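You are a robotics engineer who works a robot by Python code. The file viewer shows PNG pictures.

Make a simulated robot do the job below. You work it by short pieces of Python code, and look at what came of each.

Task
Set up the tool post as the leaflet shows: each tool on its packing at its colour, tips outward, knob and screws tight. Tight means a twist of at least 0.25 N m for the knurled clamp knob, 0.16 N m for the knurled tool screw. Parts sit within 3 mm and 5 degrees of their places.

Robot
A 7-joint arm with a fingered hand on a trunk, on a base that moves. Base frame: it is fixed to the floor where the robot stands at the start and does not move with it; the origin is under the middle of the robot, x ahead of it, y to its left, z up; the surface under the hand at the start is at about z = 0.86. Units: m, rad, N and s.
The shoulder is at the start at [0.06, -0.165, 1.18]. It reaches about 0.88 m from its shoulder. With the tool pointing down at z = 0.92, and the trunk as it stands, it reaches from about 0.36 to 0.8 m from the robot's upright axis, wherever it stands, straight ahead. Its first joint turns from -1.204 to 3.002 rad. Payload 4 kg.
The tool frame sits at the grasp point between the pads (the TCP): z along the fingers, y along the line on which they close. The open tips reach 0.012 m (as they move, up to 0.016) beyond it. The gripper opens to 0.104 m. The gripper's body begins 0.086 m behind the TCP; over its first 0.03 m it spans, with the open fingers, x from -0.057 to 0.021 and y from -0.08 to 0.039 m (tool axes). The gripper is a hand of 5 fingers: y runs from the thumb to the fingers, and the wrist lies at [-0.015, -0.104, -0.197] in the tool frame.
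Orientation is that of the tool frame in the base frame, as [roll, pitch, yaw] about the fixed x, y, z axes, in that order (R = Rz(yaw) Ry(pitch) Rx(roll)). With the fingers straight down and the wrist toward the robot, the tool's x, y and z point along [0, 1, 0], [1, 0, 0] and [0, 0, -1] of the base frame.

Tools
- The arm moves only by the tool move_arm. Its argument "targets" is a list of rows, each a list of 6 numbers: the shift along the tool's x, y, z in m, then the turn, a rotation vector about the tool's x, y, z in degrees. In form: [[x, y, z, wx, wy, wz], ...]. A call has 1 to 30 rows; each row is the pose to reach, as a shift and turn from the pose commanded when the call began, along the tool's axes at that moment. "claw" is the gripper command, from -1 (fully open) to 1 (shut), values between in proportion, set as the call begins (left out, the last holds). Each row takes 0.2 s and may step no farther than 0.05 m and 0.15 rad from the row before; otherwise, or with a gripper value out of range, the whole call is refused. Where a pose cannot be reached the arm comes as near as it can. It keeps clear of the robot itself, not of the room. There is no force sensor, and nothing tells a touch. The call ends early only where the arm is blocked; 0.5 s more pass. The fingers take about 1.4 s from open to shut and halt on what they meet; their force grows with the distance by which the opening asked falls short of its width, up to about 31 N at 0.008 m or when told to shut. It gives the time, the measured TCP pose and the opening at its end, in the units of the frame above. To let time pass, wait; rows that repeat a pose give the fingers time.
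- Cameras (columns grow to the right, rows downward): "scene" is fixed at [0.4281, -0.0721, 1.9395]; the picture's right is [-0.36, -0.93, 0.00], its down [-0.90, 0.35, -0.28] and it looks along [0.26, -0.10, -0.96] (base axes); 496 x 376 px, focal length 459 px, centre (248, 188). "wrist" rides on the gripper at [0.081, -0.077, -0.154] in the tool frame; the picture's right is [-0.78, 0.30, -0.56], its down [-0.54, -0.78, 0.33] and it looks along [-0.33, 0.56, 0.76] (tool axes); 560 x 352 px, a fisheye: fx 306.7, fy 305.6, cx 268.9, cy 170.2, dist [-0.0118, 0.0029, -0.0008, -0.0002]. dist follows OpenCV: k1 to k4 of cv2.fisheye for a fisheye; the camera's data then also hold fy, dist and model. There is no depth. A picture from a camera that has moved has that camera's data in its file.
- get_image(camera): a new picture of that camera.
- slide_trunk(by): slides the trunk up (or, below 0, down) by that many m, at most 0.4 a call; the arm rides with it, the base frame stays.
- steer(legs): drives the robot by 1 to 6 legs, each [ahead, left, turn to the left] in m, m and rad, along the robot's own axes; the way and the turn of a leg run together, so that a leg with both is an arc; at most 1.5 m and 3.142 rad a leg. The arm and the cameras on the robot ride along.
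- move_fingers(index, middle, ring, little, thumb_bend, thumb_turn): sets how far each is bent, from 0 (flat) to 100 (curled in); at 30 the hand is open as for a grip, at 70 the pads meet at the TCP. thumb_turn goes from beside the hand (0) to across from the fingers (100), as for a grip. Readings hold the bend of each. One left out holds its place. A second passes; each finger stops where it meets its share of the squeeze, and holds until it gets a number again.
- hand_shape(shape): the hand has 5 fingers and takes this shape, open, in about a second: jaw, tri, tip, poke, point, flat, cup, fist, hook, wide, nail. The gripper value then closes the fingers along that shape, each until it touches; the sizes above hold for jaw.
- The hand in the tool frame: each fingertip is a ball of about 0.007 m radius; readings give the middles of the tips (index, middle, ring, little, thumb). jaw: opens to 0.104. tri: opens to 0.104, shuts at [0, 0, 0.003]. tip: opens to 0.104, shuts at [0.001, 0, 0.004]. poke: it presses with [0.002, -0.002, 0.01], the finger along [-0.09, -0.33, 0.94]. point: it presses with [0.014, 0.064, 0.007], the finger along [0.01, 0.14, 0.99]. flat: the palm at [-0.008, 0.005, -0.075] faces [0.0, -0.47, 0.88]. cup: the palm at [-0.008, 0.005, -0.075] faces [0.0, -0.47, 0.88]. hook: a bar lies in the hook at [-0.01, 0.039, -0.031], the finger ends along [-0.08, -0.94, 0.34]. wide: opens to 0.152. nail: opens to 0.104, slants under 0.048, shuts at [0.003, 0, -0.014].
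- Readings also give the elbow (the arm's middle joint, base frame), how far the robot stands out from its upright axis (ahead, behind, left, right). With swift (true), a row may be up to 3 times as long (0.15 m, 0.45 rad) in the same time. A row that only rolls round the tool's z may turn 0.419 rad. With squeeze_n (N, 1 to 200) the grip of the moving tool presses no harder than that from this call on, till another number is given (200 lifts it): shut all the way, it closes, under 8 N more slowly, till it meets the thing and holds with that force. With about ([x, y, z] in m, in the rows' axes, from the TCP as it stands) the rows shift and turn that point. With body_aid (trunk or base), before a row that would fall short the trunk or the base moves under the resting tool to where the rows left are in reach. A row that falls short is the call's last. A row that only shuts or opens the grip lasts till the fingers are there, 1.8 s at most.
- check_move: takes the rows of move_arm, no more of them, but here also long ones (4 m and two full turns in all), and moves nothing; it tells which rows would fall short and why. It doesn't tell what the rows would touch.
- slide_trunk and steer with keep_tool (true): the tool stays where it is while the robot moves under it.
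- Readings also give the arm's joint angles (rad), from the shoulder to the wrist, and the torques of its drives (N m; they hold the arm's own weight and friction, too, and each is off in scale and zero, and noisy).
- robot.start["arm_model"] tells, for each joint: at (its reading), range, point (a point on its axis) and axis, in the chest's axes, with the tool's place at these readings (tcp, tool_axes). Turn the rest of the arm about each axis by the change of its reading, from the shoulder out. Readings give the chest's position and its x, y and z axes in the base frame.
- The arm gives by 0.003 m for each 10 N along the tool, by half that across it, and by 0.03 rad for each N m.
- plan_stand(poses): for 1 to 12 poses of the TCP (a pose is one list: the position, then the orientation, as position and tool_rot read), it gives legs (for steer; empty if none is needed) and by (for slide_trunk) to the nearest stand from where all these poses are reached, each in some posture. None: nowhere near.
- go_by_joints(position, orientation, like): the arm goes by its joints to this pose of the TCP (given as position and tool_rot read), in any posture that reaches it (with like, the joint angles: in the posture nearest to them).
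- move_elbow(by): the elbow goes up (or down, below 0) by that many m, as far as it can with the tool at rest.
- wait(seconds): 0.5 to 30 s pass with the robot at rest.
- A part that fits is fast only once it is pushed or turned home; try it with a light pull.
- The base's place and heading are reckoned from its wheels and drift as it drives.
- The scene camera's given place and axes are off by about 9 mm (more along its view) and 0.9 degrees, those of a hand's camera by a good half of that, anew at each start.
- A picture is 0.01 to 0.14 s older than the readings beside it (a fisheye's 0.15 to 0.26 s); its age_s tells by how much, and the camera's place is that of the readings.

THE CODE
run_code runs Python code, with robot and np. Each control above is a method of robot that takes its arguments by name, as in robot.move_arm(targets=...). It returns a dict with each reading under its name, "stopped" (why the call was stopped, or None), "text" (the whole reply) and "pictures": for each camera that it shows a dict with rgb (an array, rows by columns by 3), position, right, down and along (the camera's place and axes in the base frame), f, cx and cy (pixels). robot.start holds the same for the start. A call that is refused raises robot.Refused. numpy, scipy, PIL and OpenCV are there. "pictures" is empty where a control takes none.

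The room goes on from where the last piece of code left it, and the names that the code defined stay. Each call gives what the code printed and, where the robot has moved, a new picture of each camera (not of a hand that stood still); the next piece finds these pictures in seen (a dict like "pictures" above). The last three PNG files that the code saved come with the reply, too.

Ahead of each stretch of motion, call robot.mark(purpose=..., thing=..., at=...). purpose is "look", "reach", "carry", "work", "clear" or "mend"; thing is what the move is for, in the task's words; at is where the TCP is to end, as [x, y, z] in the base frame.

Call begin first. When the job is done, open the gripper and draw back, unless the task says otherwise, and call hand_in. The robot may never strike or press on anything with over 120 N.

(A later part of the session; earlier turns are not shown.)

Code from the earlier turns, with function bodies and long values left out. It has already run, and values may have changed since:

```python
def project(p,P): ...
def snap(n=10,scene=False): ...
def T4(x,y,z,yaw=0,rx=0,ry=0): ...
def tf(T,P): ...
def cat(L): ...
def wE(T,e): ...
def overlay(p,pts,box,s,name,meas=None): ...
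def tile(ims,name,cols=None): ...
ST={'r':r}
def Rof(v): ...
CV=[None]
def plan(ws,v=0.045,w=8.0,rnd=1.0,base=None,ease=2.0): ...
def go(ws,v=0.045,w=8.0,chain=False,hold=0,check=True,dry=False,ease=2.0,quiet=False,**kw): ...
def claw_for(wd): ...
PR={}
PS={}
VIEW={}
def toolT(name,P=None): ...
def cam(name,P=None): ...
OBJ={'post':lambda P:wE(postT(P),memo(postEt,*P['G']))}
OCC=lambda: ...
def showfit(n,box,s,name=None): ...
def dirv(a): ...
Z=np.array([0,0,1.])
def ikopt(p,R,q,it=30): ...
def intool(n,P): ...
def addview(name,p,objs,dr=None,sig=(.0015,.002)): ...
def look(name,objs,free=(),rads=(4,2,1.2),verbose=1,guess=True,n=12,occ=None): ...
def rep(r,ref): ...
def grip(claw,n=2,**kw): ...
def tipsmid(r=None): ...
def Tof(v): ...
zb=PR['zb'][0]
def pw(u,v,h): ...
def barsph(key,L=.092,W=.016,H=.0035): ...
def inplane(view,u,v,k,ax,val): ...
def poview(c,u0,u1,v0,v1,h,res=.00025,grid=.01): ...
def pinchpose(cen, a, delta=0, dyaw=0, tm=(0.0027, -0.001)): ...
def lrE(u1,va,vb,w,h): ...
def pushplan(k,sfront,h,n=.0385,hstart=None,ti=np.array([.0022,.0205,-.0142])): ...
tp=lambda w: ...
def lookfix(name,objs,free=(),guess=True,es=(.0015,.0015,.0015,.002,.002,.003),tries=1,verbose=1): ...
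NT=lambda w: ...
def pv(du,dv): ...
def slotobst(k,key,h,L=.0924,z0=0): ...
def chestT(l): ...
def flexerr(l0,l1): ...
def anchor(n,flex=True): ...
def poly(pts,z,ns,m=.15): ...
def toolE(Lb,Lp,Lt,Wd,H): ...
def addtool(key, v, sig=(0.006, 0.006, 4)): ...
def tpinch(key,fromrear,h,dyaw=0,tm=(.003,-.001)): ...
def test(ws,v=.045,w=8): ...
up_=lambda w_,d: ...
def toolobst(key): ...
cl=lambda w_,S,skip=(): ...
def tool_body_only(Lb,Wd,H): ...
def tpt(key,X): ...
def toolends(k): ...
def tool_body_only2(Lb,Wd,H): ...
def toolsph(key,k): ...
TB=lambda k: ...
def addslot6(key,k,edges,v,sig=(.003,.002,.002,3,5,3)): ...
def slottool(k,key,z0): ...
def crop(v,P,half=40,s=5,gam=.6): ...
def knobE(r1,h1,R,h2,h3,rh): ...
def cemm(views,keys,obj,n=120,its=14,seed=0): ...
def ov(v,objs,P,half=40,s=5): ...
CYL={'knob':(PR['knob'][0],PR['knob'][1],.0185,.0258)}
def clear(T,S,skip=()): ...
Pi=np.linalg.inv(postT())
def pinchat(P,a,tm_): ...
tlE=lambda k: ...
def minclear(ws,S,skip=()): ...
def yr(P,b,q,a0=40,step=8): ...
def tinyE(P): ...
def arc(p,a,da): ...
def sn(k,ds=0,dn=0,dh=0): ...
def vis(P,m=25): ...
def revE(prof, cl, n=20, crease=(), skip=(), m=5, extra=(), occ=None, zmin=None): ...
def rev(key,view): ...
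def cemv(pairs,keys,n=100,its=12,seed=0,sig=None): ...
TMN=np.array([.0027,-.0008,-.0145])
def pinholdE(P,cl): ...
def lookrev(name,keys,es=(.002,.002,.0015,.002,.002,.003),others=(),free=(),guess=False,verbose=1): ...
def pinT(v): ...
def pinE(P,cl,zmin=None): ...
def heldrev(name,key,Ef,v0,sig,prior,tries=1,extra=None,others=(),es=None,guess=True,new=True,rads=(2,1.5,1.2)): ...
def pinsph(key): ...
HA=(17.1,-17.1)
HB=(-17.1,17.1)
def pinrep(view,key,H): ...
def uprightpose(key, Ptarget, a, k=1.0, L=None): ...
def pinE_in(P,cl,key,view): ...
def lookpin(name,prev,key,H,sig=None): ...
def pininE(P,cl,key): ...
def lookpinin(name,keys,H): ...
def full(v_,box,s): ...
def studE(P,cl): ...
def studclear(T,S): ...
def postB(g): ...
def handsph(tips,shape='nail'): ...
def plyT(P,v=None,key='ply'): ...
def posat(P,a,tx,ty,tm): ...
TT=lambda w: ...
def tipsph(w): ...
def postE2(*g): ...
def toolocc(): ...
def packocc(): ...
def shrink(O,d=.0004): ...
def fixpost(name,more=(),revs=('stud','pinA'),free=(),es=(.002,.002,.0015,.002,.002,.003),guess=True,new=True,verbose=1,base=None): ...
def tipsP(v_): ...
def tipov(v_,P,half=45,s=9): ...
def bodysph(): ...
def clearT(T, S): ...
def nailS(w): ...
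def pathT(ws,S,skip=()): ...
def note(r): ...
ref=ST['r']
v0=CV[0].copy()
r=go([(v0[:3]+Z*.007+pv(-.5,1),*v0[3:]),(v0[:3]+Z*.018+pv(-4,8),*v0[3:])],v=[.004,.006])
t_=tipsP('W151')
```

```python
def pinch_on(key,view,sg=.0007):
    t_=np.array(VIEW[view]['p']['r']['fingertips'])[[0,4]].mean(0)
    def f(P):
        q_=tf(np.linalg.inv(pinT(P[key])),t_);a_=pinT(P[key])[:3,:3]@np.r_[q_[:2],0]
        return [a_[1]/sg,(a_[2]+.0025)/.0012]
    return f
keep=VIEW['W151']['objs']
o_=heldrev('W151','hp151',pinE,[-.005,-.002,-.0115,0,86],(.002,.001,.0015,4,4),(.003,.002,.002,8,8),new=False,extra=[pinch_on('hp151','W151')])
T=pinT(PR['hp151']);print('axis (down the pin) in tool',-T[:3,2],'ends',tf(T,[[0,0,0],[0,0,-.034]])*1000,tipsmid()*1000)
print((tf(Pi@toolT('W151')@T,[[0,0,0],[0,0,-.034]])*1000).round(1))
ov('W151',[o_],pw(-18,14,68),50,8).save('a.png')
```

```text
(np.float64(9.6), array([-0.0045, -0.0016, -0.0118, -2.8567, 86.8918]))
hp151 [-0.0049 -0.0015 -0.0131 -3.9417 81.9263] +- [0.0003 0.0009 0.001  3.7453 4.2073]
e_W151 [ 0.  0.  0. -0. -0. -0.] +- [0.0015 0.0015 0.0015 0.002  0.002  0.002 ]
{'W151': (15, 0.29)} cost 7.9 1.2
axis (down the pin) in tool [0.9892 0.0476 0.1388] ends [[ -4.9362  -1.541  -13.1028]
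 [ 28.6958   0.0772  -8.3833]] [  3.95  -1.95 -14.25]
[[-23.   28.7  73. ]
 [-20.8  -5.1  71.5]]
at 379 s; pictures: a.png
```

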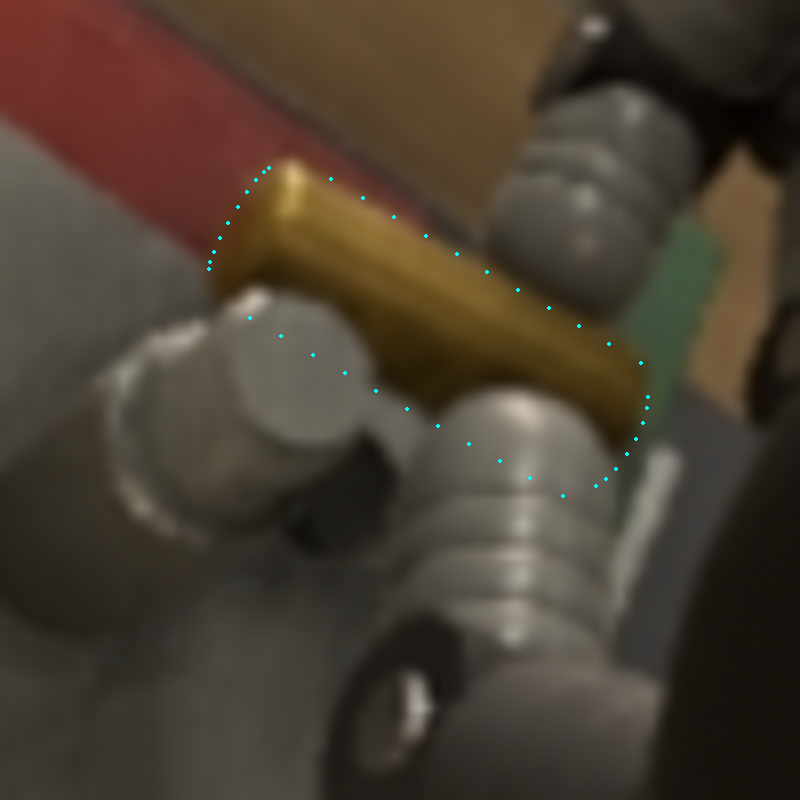

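```python
def axisrv(d):
    d=np.array(d,float)/np.linalg.norm(d);ax=np.cross([0,0,1.],d);return np.degrees(ax/np.linalg.norm(ax)*np.arccos(d[2]))[:2]
PR['hp151'][3:]=axisrv([1,.038,.122]);PR['hp151'][2]=-.0127
anchor('W151')
hv=uprightpose('hp151',pw(*HB,50+15),40);print(hv)
fin=uprightpose('hp151',pw(*HB,50-10),40)
ws=[posat(pw(-30,38,112),150,0,-5,TMN),posat(pw(-42,36,125),98,0,-30,TMN),posat(pw(-28,25,112),48,0,-70,TMN),hv]
S=np.r_[nailS(.008),pinsph('hp151')];pathT(ws,S)
print([(round(float(x[0])*1000,1),)+x[1:] for x in clearT(Tof(fin),nailS(.016))[:5]],studclear(Tof(fin),nailS(.016)))
test(ws+[fin],v=.03,w=6)
b,out=plan(ws+[fin],.03,6,base=CV[0]);q=np.array(ST['r']['joint angles']);cp=np.array(ST['r']['chest position']);Rc=np.array(ST['r']['chest axes']).T
for v_ in out[::3]:
    q,e,ps=ikopt(Rc.T@(v_[:3]-cp),Rc.T@Rof(v_),q,25);print(q.round(2),round(e,4),(tf(Pi,cp+Rc@ps[3])*1000).round(),(tf(Pi,cp+Rc@ps[5])*1000).round())
```

```text
(array([ 0.6075, -0.1635,  0.9617]), 40, np.float64(3.1535956566610066), np.float64(-82.98935938581596))
{'post': (6.8, 0.0, 128), 'gt': (21.8, 0.99, 128), 'rt': (21.9, 0.99, 128), 'pinA': (29.1, 0.0, 128), 'gp': (31.3, 0.99, 128), 'bt': (32.6, 0.0, 19)}
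[(9.8, 'post', 0), (9.9, 'gt', 29), (14.3, 'rt', 16), (21.7, 'gp', 29), (27.7, 'yt', 18)] (np.float64(10.8), 15)
29 every row is in reach
fingertips at the last pose, as now bent (base frame): [[0.605, -0.146, 0.935], [0.569, -0.118, 0.954], [0.566, -0.115, 0.97], [0.563, -0.114, 0.983], [0.586, -0.158, 0.937]]
[ 1.49  0.66 -1.9   1.3   2.13 -1.68 -2.23] 0.0 [ -72. -186.  371.] [ 89.  65. 252.]
[ 1.46  0.82 -1.72  1.47  2.14 -1.55 -2.07] 0.0 [ -86. -238.  369.] [ 76.  28. 291.]
[ 1.33  0.99 -1.53  1.63  2.11 -1.35 -1.91] 0.0 [-113. -291.  352.] [ 55. -23. 298.]
[ 1.17  1.15 -1.38  1.82  2.04 -1.07 -1.73] 0.0 [-147. -338.  343.] [ 16. -66. 298.]
[ 1.03  1.28 -1.29  2.02  1.83 -0.75 -1.46] 0.0 [-180. -373.  346.] [-37. -91. 293.]
[ 0.88  1.37 -1.26  2.2   1.21 -0.45 -0.89] 0.0 [-205. -394.  350.] [ -95. -102.  275.]
[ 0.48  1.32 -0.98  2.33  0.23 -0.58 -0.09] 0.0 [-220. -397.  317.] [-151.  -91.  249.]
[ 0.21  1.12 -0.82  2.37 -0.26 -0.92  0.06] 0.0 [-239. -376.  245.] [-195.  -60.  218.]
[ 0.09  0.85 -0.8   2.29 -0.66 -1.16 -0.02] 0.0 [-272. -333.  168.] [-221.  -17.  175.]
[ 0.01  0.68 -0.79  2.11 -0.96 -1.17 -0.03] 0.0 [-306. -302.  128.] [-225.    8.  115.]
at 379 s; pictures: scene, wrist
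```

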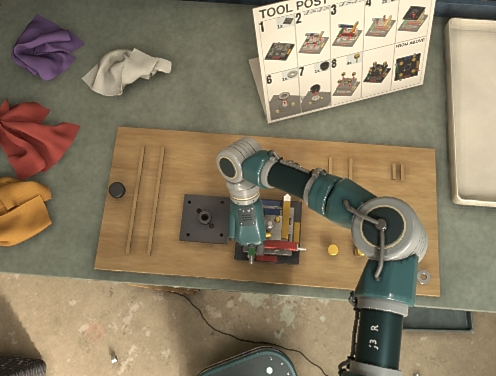

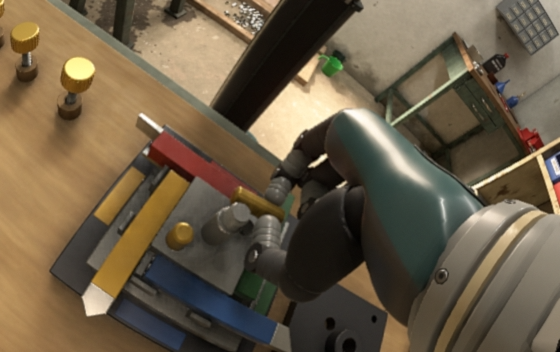

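```python
robot.mark(purpose='carry',thing='brass pin',at=[float(x) for x in fin[0]])
r=go(ws,v=[.02,.03,.03,.012],w=6.5)
look('W152',[],guess=False)
overlay(cam('W152'),np.concatenate([OBJ[o](PR)[0] for o in['bt_in','rt_in','gt_in','hB',rev('stud','W152'),rev('pinA','W152')]]),(120,60,400,340),5,'a.png')
```

```text
t 384.9 pose [0.6071, -0.164, 0.964, 39.3169, 2.5924, -82.8653] w 0.0064 stopped None | err mm [-0.4 -0.5  2.3] [-0.68 -0.56  0.12]
   q [0.857, 0.88, -1.751, 2.169, -0.67, -1.672, 0.354] tau [12.24, 1.69, 5.4, 7.35, -0.82, -0.31, -0.11] tips [0.0034, 0.0093, -0.0138] [0.0035, -0.0129, -0.0159] chest z 1.2685
at 385 s; pictures: scene, wrist, a.png
```

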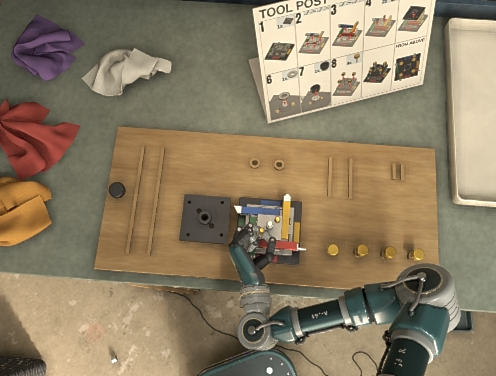

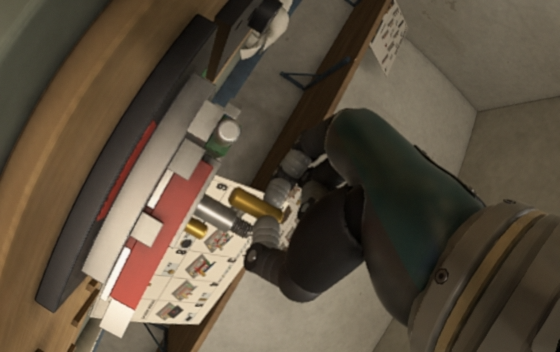

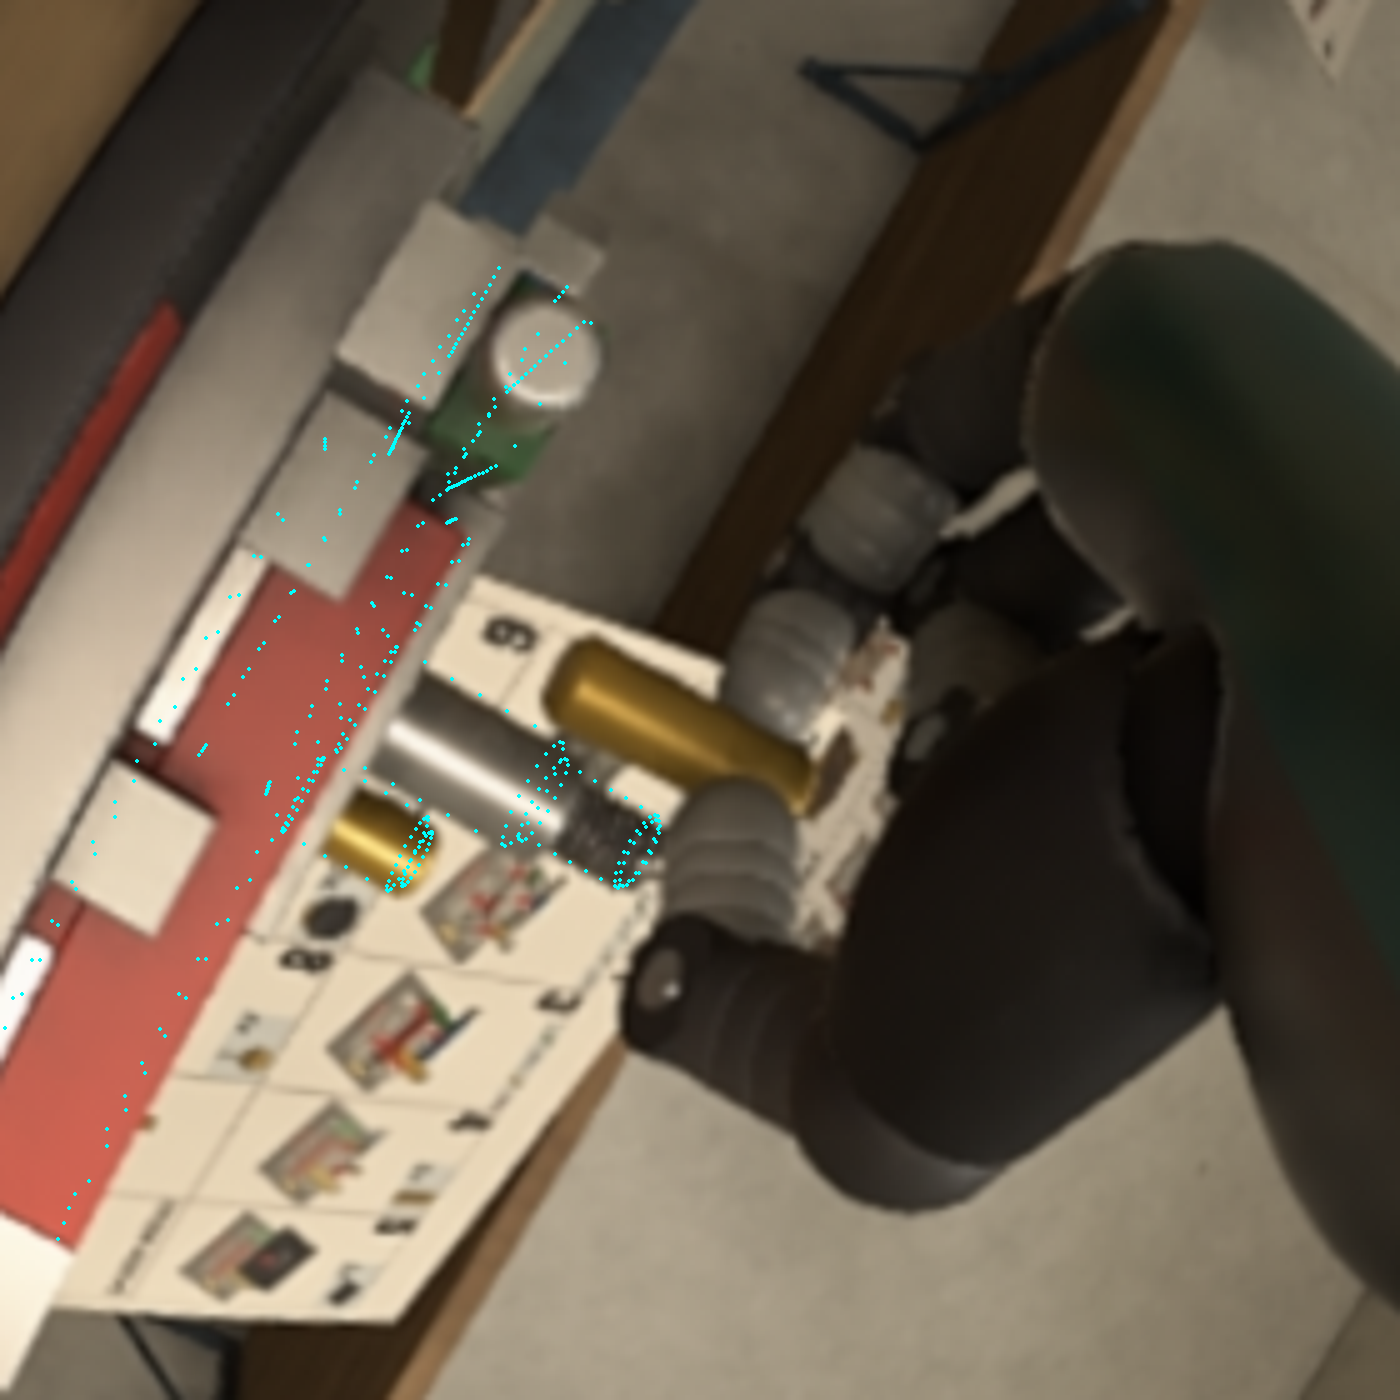

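```python
def seg(a,b,n,m=.1):
    a=np.array(a,float);b=np.array(b,float);t_=np.linspace(m,1-m,n)[:,None];d=(b-a)/np.linalg.norm(b-a)
    return a+(b-a)*t_,np.tile(d,(n,1)),np.tile([-1.,0,0],(n,1)),np.zeros(n,int)
def sideE(P):
    b_,bz,p_,pz=P['G'][:4];c_,cz=P['G'][9:11];n1=.0503;lt=pz+.0116
    L=[seg([-c_,-.027,cz],[-c_,-.013,cz],4),seg([-c_,.008,cz],[-c_,.02,cz],3),seg([-b_,-b_,bz],[-b_,b_,bz],16),seg([-p_,-p_,pz],[-p_,-.03,pz],4),seg([-p_,.03,pz],[-p_,p_,pz],4)]
    for sg in(-1,1): L+=[seg([-b_,sg*b_,0],[-b_,sg*b_,bz],5,.25),seg([-p_,sg*p_,bz+.002],[-p_,sg*p_,pz],5,.25)]
    for a,b in((.0113,.0275),(-.0283,-.0143)):
        L+=[seg([-n1,a,lt],[-n1,b,lt],4,.2)]+[seg([-n1,x,pz+.004],[-n1,x,lt],3,.25) for x in(a,b)]
    s_,n_=P['rt_in'][:2];ht=pz+.003+P['rth'][0];un=-n_-.0079
    L+=[seg([un,-.06,ht],[un,.02,ht],16),seg([un,.046-s_,ht-.006],[un,.046-s_,ht],3,.2),seg([un,.046-s_-.0883,pz+.004],[un,.046-s_-.0883,ht],4,.2)]
    return cat(L)
OBJ['side']=lambda P:wE(T4(*P['post'][:2],P['zb'][0],P['post'][2]),sideE(P))
def fixside(name,prev,key,new=True,sig=(.001,.001,.001,2,2)):
    if new: look(name,[],guess=True)
    ob=['side',rev('stud',name),rev('pinA',name)]
    cemv([(name,o) for o in ob],['e_'+name],n=60,its=10,sig=(.002,.002,.002,.003,.003,.003))
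    PS['e_'+name]=(np.zeros(6),np.array([.002]*3+[.004]*3));VIEW[name]['occ']=[]
    o_=heldrev(name,key,lambda P,cl:pinE_in(P,cl,key,name),PR[prev],sig,(.0015,.001,.001,3,3),others=ob,new=False,extra=[pinch_on(key,name)])
    T=pinT(PR[key]);print('axis',(-T[:3,2]).round(3));return pinrep(name,key,HB)
_OCC=OCC;OCC=lambda:[]
d=fixside('W152','hp151','hp152',new=False)
showfit('W152',(20,0,330,352),4,'a.png');ov('W152',['hp152@W152','stud@W152'],pw(*HB,72),50,8).save('b.png')
```

```text
(np.float64(20.8), array([-0.0044, -0.0016, -0.0123, -3.0203, 82.8013]))
hp152 [-0.004  -0.0016 -0.0127 -1.3126 82.2863] +- [0.0002 0.0005 0.0007 1.9764 2.1706]
e_W152 [-0.0011  0.0014 -0.0025  0.0041  0.003  -0.0027] +- [0.0001 0.0001 0.0001 0.0022 0.0012 0.0012]
{'W152': (154, 0.27)} cost 71.9 5.3
axis [0.991 0.016 0.134]
bottom - hole [-2.3 -1.  14.5] top [-2.2 -0.3 48.2]
at 385 s; pictures: a.png, b.png
```

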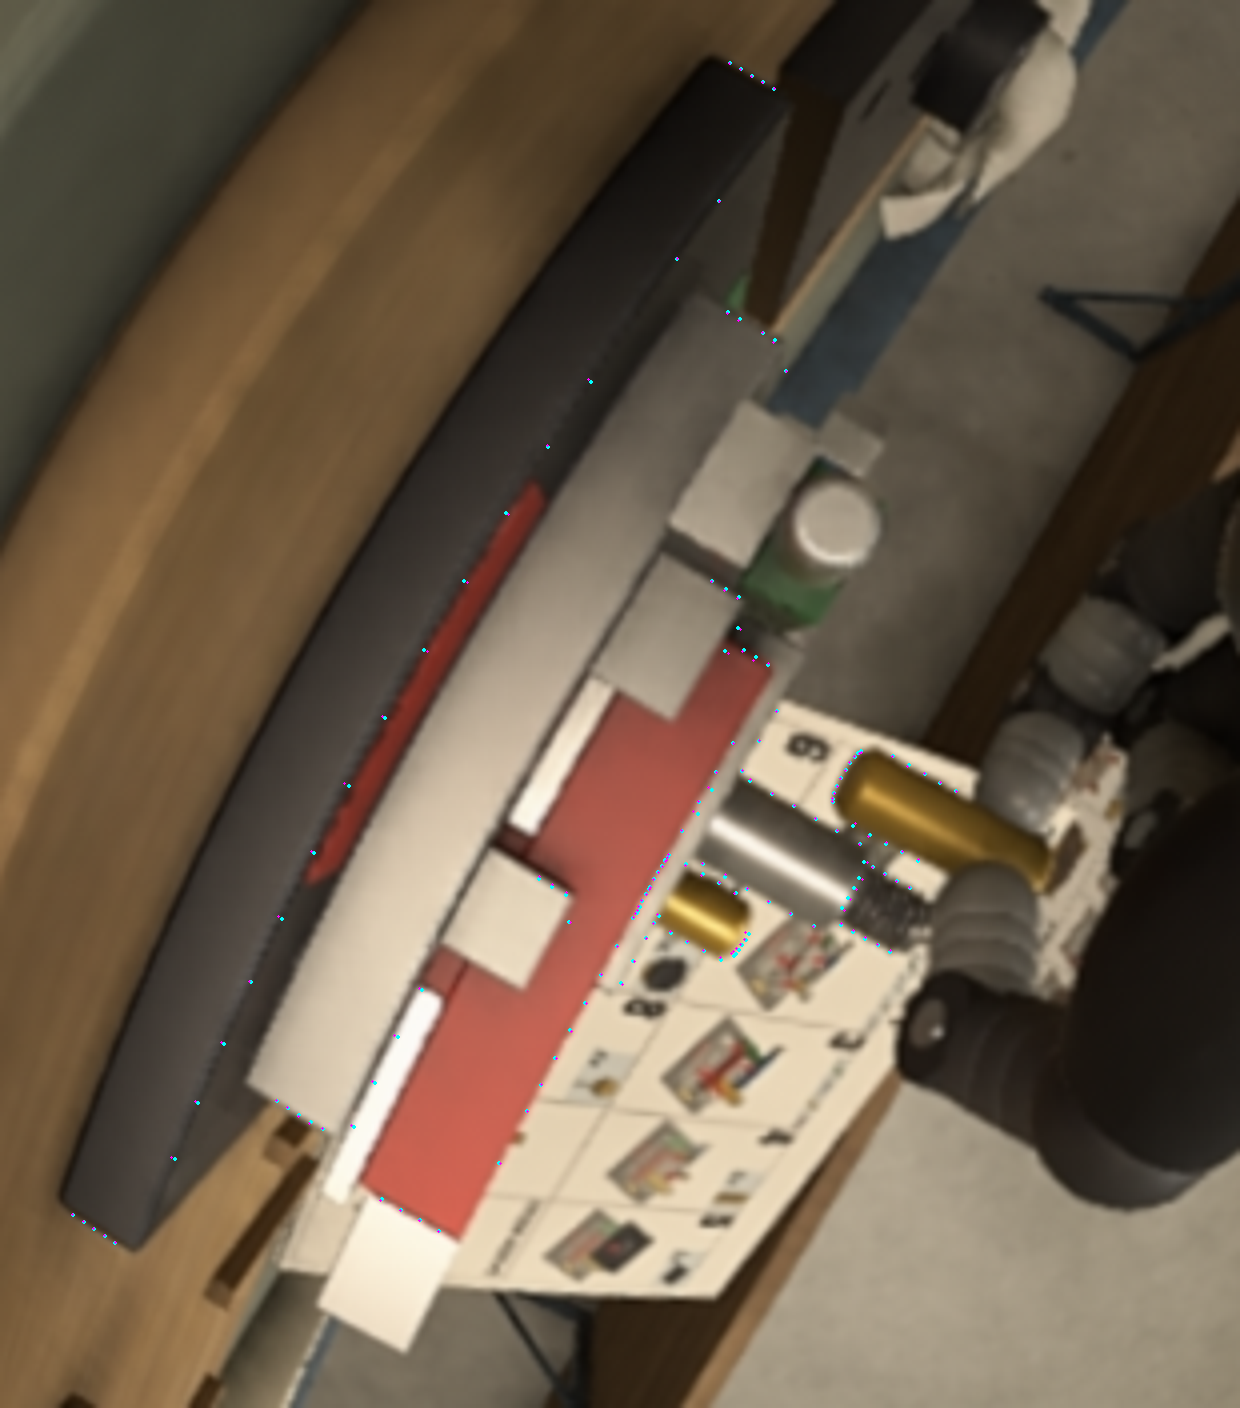

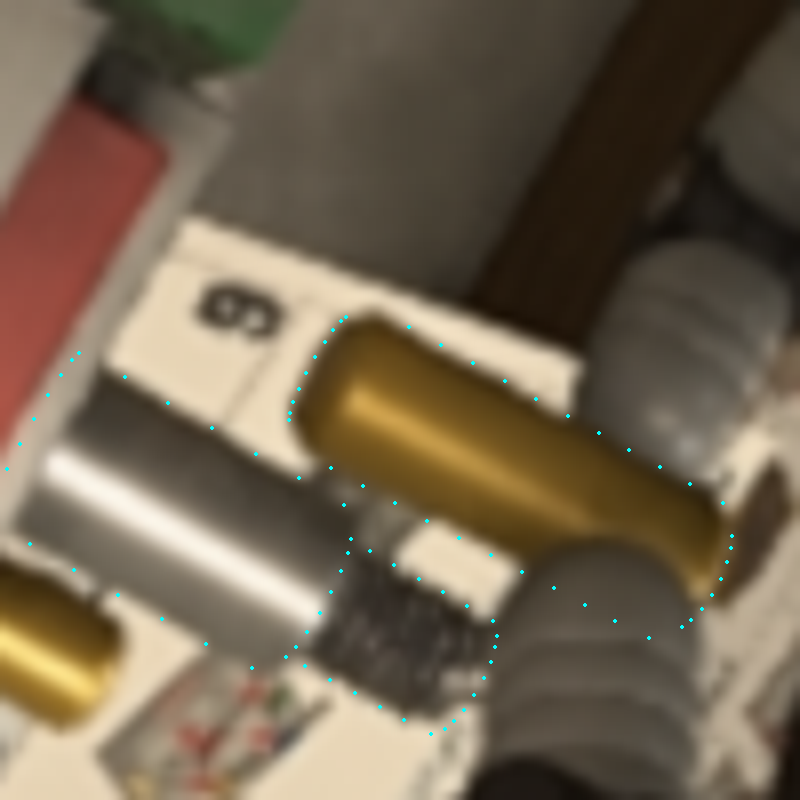

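```python
anchor('W152');ref=ST['r']
g=uprightpose('hp152',pw(*HB,49.8+3),40);print(g)
r=go([g],v=.004,w=1.2)
d=fixside('W153','hp152','hp153');rep(r,ref)
addview('S12',snap(16,scene=True),[])
c=cam('S12');P_=np.array([tf(toolT('W153')@pinT(PR['hp153']),[0,0,0]),pw(0,0,91),pw(*HA,68)]);uv=project(c,pw(-5,5,70));box=(int(uv[0]-25),int(uv[1]-25),int(uv[0]+25),int(uv[1]+25))
tile([overlay(c,P_,box,16,None),ov('W153',['hp153@W153','stud@W153'],pw(*HB,66),50,8)],'a.png')
```

```text
(array([ 0.6079, -0.1632,  0.9503]), 40, np.float64(1.3126383838475923), np.float64(-82.28626368966054))
t 386.7 pose [0.6083, -0.1617, 0.9486, 40.2073, 1.4995, -82.3355] w 0.0054 stopped None | err mm [ 0.4  1.5 -1.7] [ 0.21  0.19 -0.05]
   q [0.834, 0.876, -1.761, 2.129, -0.703, -1.628, 0.4] tau [12.75, 2.41, 4.95, 6.87, -0.74, -0.21, -0.11] tips [0.0033, 0.0089, -0.0132] [0.0035, -0.0129, -0.0159] chest z 1.2685
(np.float64(9.7), array([-0.0037, -0.0015, -0.0126, -1.2872, 82.0316]))
hp153 [-0.0037 -0.0018 -0.0128 -1.3906 81.68  ] +- [0.0005 0.0005 0.0007 1.9989 2.4361]
e_W153 [-0.0018  0.0018 -0.0012 -0.0021 -0.0014  0.0034] +- [0.0001 0.0001 0.0001 0.0021 0.0015 0.0012]
{'W153': (114, 0.21)} cost 50.7 3.3
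axis [0.989 0.017 0.144]
bottom - hole [-1.5  1.4 -1.3] top [-1.9  1.4 32.4]
z 0.9486 cmd 0.9503 F [-1.3  0.5  0.9] tips [0.0033, 0.0089, -0.0132] [0.0035, -0.0129, -0.0159] w 0.0054
at 387 s; pictures: scene, wrist, a.png
```

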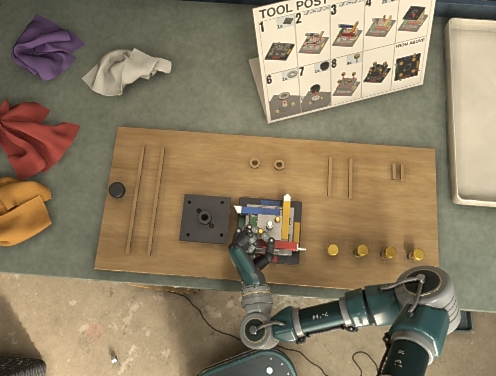

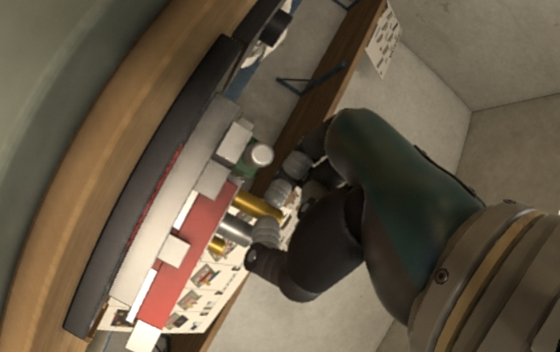

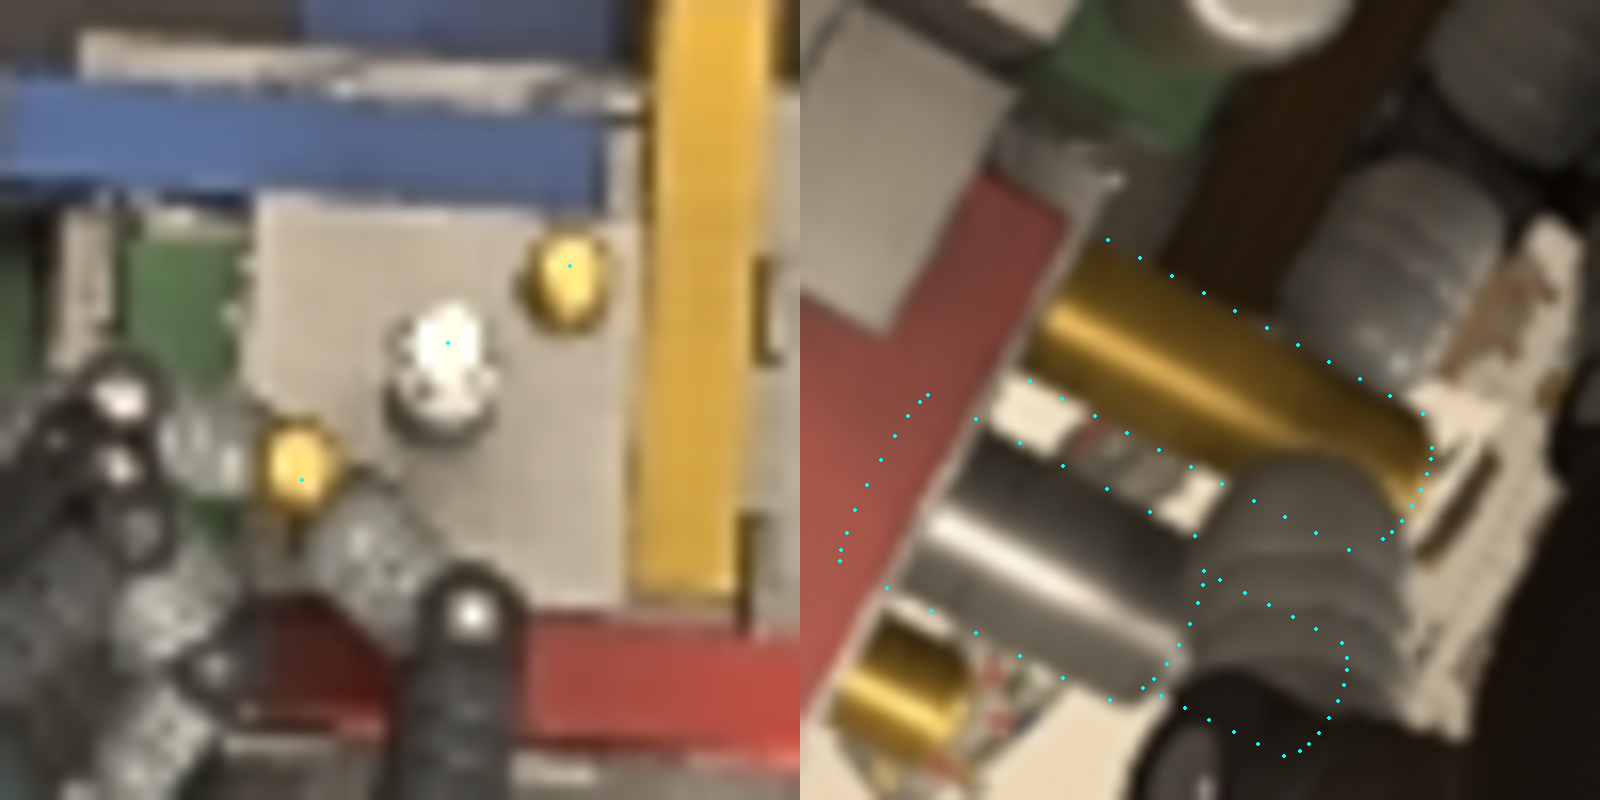

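```python
v0=CV[0].copy();ref=ST['r'];p0=v0[:3]+pv(0,-1.3)
robot.mark(purpose='work',thing='brass pin',at=[float(x) for x in p0-Z*.008])
r=go([(p0,*v0[3:]),(p0-Z*.008,*v0[3:])],v=[.0013,.0025],w=1);rep(r,ref)
d=fixside('W154','hp153','hp154',sig=(.003,.001,.001,2,2))
tile([ov('W154',['hp154@W154','stud@W154'],pw(*HB,66),50,8),crop('W153',pw(*HB,66),50,8,1)],'a.png')
```

```text
t 388.5 pose [0.61, -0.162, 0.9446, 40.0927, 1.4995, -82.3355] w 0.0054 stopped None | err mm [2.7 2.4 2.3] [ 0.09  0.19 -0.05]
   q [0.826, 0.873, -1.763, 2.117, -0.71, -1.623, 0.408] tau [12.23, 1.63, 5.17, 7.17, -0.84, -0.27, -0.09] tips [0.0033, 0.0089, -0.0132] [0.0035, -0.0129, -0.0159] chest z 1.2685
z 0.9446 cmd 0.9423 F [ 1.  -0.6 -0.7] tips [0.0033, 0.0089, -0.0132] [0.0035, -0.0129, -0.0159] w 0.0054
(np.float64(8.1), array([-0.0035, -0.0017, -0.0128, -1.5359, 81.7175]))
hp154 [-0.0038 -0.0019 -0.0129 -1.4523 81.0657] +- [0.0005 0.0005 0.0007 2.1315 2.4772]
e_W154 [-0.0016  0.0018 -0.0011 -0.0039  0.0009  0.0022] +- [0.0001 0.0001 0.0001 0.0022 0.0015 0.0013]
{'W154': (108, 0.27)} cost 48.5 3.1
axis [0.988 0.018 0.155]
bottom - hole [-1.3  0.6 -5.7] top [-2.   0.8 28. ]
at 389 s; pictures: scene, wrist, a.png
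```

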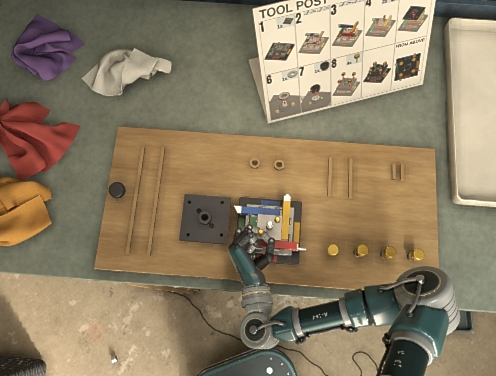

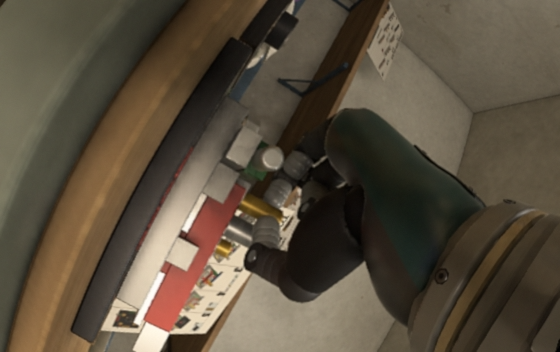

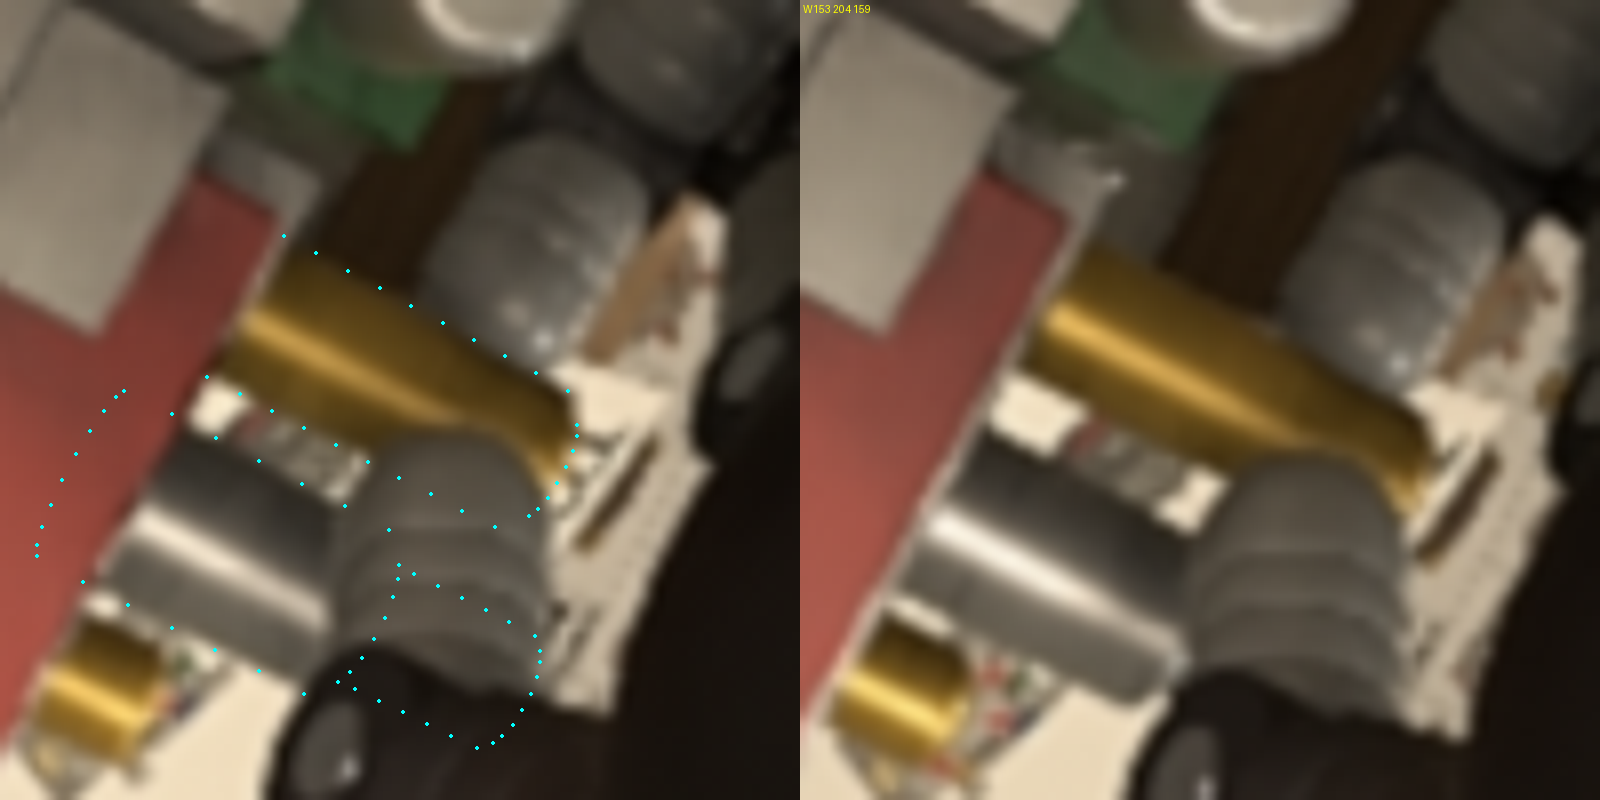

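```python
v0=CV[0].copy()
r=go([(v0[:3]-Z*.0085+pv(0,-.4),*v0[3:])],v=.003);rep(r,ref)
d=fixside('W155','hp154','hp155',sig=(.003,.001,.001,2,2));print(tipsP('W155'))
tile([ov('W155',['hp155@W155','stud@W155'],pw(*HB,66),50,8)],'a.png')
print([(round(float(x[0])*1000,1),)+x[1:] for x in clearT(toolT('W155'),nailS(.02))[:4]])
```

```text
t 389.9 pose [0.6089, -0.1639, 0.9343, 40.2073, 1.4995, -82.3355] w 0.0054 stopped None | err mm [1.7 0.9 0.5] [ 0.21  0.19 -0.05]
   q [0.812, 0.869, -1.766, 2.093, -0.724, -1.614, 0.428] tau [11.94, 2.81, 4.96, 6.69, -0.93, -0.44, -0.06] tips [0.0033, 0.0089, -0.0132] [0.0035, -0.0129, -0.0159] chest z 1.2685
z 0.9343 cmd 0.9338 F [ 0.6  0.6 -0.7] tips [0.0033, 0.0089, -0.0132] [0.0035, -0.0129, -0.0159] w 0.0054
(np.float64(3.0), array([-0.0035, -0.0017, -0.0129, -1.752 , 81.0564]))
hp155 [-0.0033 -0.002  -0.0129 -1.3231 81.0279] +- [0.0006 0.0006 0.0007 2.9463 2.9229]
e_W155 [-0.0012  0.0009 -0.0008 -0.0003  0.0002  0.0006] +- [0.0001 0.0001 0.0001 0.0028 0.0015 0.0015]
{'W155': (80, 0.3)} cost 34.2 0.9
axis [0.988 0.016 0.156]
bottom - hole [  0.   -1.1 -15.2] top [-0.7 -0.7 18.5]
[[-14.2  26.7  61.8]
 [-26.    8.1  62.3]]
[(5.9, 'post', 15), (7.3, 'gt', 29), (10.3, 'rt', 16), (19.0, 'gp', 29)]
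at 390 s; pictures: scene, wrist, a.png
```

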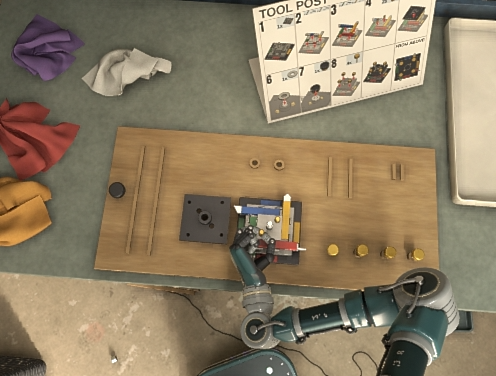

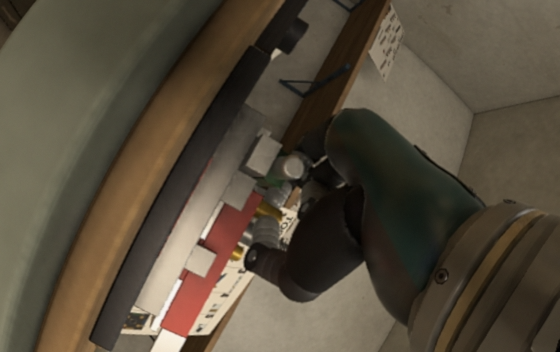

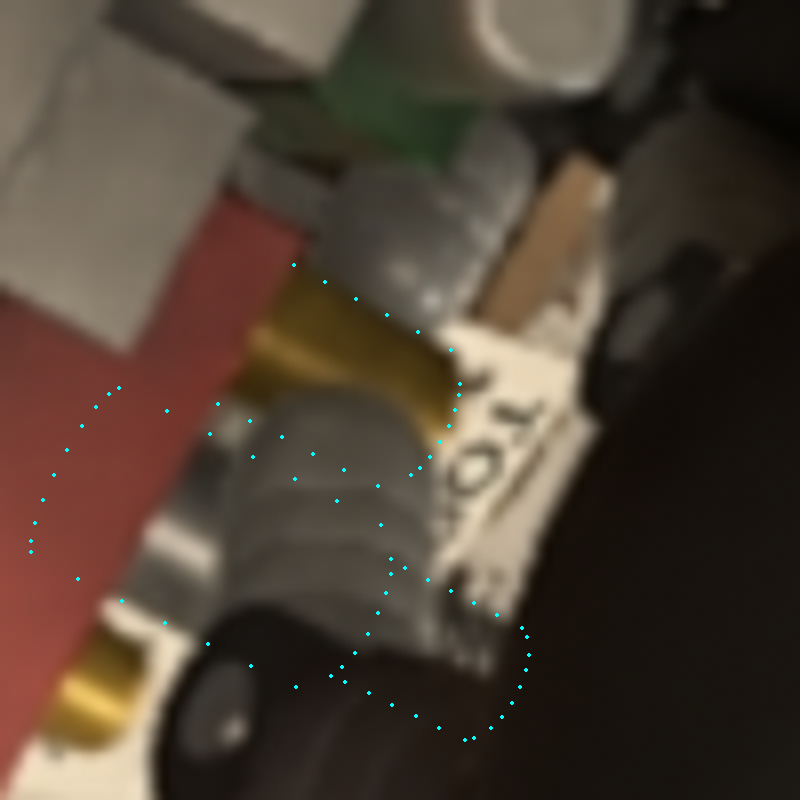

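```python
v0=CV[0].copy()
r=go([(v0[:3]-Z*.002,*v0[3:])],v=.002,ease=1);rep(r,ref)
CYL['pinB']=(*pw(*HB,0)[:2],.006,.0685);CYL['pinA']=(*pw(*HA,0)[:2],.006,.0685)
v0=CV[0].copy();PL=np.r_[PR['plate'][:2],zb]
ws=[(v0[:3]+Z*.0005,*v0[3:]),(v0[:3]+Z*.028+pv(-4,3),*v0[3:]),posat(pw(-32,45,120),55,0,-62,TMN),posat(pw(-15,110,125),90,0,-22,TMN),(PL+Z*.085,115,0,0)]
pathT(ws,nailS(.022),('pinB',));test(ws,v=.03,w=7)
robot.mark(purpose='clear',thing='brass pin',at=[float(x) for x in ws[1][0]])
r=go(ws[:2],v=[.0005,.012],claw=claw_for(.022),squeeze_n=200,ease=1)
robot.mark(purpose='reach',thing='top plate',at=[float(x) for x in PL+Z*.025])
r=go(ws[2:],v=.03,w=7.5)
OCC=_OCC
PS['pinB']=(np.array([-.0171,.0171,.018]),np.array([.0003,.0003,.003]));PR['pinB'][:]=PS['pinB'][0]
fixpost('W156',more=['plate'],revs=('stud','pinA','pinB'),free=['pinA','pinB'],guess=False,es=(.003,.003,.003,.002,.002,.004))
showfit('W156',(0,0,340,352),4,'a.png')
```

```text
t 390.8 pose [0.6077, -0.1641, 0.9335, 40.0516, 1.3495, -82.4396] w 0.0054 stopped None | err mm [0.5 0.7 1.7] [ 0.05  0.04 -0.15]
   q [0.806, 0.869, -1.766, 2.087, -0.73, -1.614, 0.433] tau [10.07, 2.57, 4.35, 5.92, -0.31, -0.51, -0.03] tips [0.0033, 0.0089, -0.0132] [0.0032, -0.0115, -0.016] chest z 1.2685
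z 0.9335 cmd 0.9318 F [1.1 1.6 1.9] tips [0.0033, 0.0089, -0.0132] [0.0032, -0.0115, -0.016] w 0.0054
{'post': (5.8, 0.0, 15), 'gt': (7.6, 0.0, 29), 'rt': (10.2, 0.0, 16), 'gp': (19.3, 0.0, 29), 'yt': (22.7, 0.0, 18), 'rp': (26.3, 0.0, 16)}
19 every row is in reach
fingertips at the last pose, as now bent (base frame): [[0.681, -0.04, 0.968], [0.697, -0.046, 1.014], [0.712, -0.04, 1.021], [0.724, -0.037, 1.025], [0.69, -0.059, 0.971]]
t 392.9 pose [0.6042, -0.1598, 0.9594, 39.3063, 0.9105, -82.0685] w 0.0221 stopped None | err mm [-0.6  0.5 -0.4] [-0.69 -0.4   0.22]
   q [0.824, 0.883, -1.735, 2.168, -0.698, -1.646, 0.375] tau [12.29, 2.42, 4.88, 7.32, -0.83, -0.38, -0.09] tips [0.002, 0.0191, -0.0129] [0.0024, -0.0184, -0.0154] chest z 1.2685
t 396.9 pose [0.6898, -0.0463, 0.9579, 115.0148, 0.1485, -0.1146] w 0.022 stopped None | err mm [2.6 0.4 3.4] [ 0.01  0.15 -0.11]
   q [1.478, 0.574, -1.772, 1.189, 2.26, -1.26, -1.6] tau [22.33, -1.46, 6.76, 1.21, 0.66, -0.12, -0.15] tips [0.002, 0.0191, -0.0129] [0.0024, -0.0184, -0.0154] chest z 1.2715
pinA [ 0.0172 -0.0168  0.017 ] +- [0.0003 0.0002 0.002 ]
pinB [-0.0168  0.0175  0.0195] +- [0.0001 0.0001 0.0006]
e_W156 [-0.0004  0.0008  0.0005 -0.0002 -0.0004  0.0031] +- [0.0001 0.0001 0.0001 0.0011 0.001  0.0005]
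{'W156': (352, 0.34)} cost 187.7 6.6
at 397 s; pictures: scene, wrist, a.png
```

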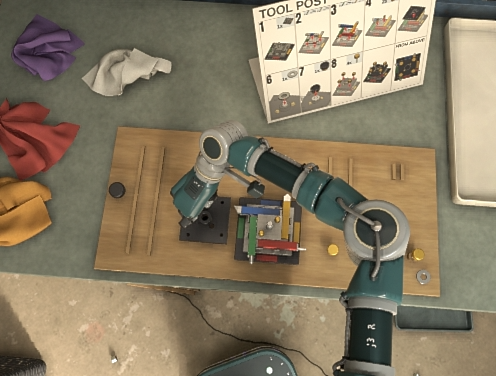

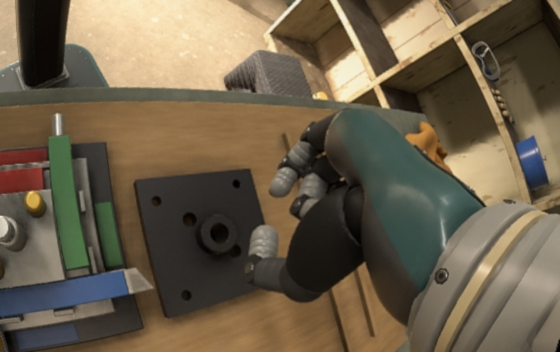

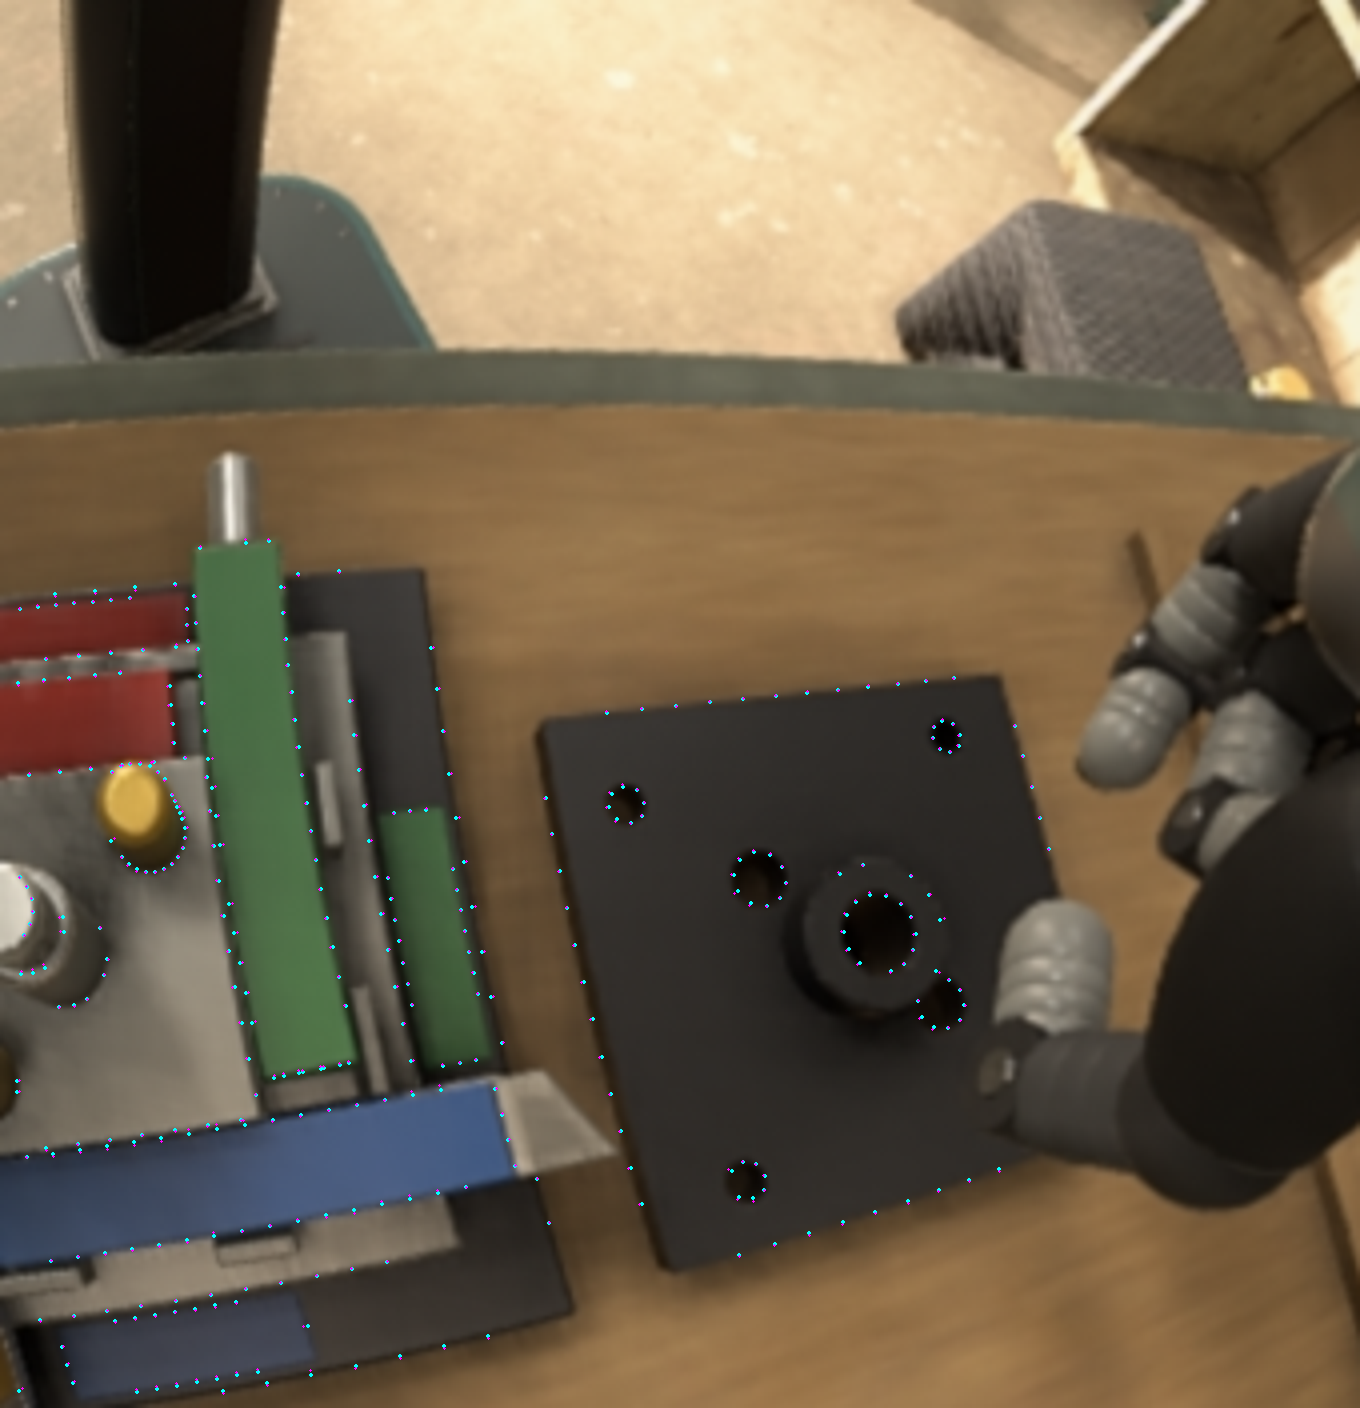

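```python
r=robot.hand_shape(shape='tri');note(r);print(r['fingertips'])
anchor('W156',flex=False)
r=go([(PL+Z*.046+.002*dirv(115+90),112,0,0)],v=.018,claw=claw_for(.042),squeeze_n=200);print(r['fingertips'],r['bend'])
fixpost('W157',more=['plate'],revs=('stud','pinB'),free=[],guess=True)
print('boss top in tool',intool('W157',PL+Z*.0257)*1000)
tile([tipov('W157',PL+Z*.03,90,6)],'a.png')
```

```text
[[0.0088, 0.0562, 0.0042], [-0.0091, 0.0544, 0.0051], [-0.025, -0.0066, -0.0554], [-0.0361, -0.0079, -0.0628], [0.0007, -0.0586, 0.002]]
t 399.4 pose [0.6836, -0.0461, 0.9156, 112.2068, 0.2631, -0.2865] w 0.04 stopped None | err mm [-1.8  1.5  0.1] [ 0.21  0.26 -0.29]
   q [1.422, 0.578, -1.803, 1.189, 2.255, -1.166, -1.607] tau [22.56, -0.3, 6.5, 1.81, 0.56, 0.06, -0.09] tips [0.0081, 0.0259, 0.0035] [-0.0004, -0.0245, 0.0027] chest z 1.2715
[[0.0081, 0.0259, 0.0035], [-0.0086, 0.0251, 0.0033], [-0.025, -0.0069, -0.0569], [-0.036, -0.0076, -0.0632], [-0.0004, -0.0245, 0.0027]] [55.0, 57.0, 96.0, 97.0, 55.0, 100.0]
e_W157 [ 0.0004 -0.0002  0.0005  0.001   0.0003  0.0013] +- [0.0001 0.0001 0.0001 0.0012 0.0011 0.0006]
{'W157': (254, 0.38)} cost 134.0 0.9
boss top in tool [-1.5082 -0.9775 20.9656]
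at 399 s; pictures: scene, wrist, a.png
```

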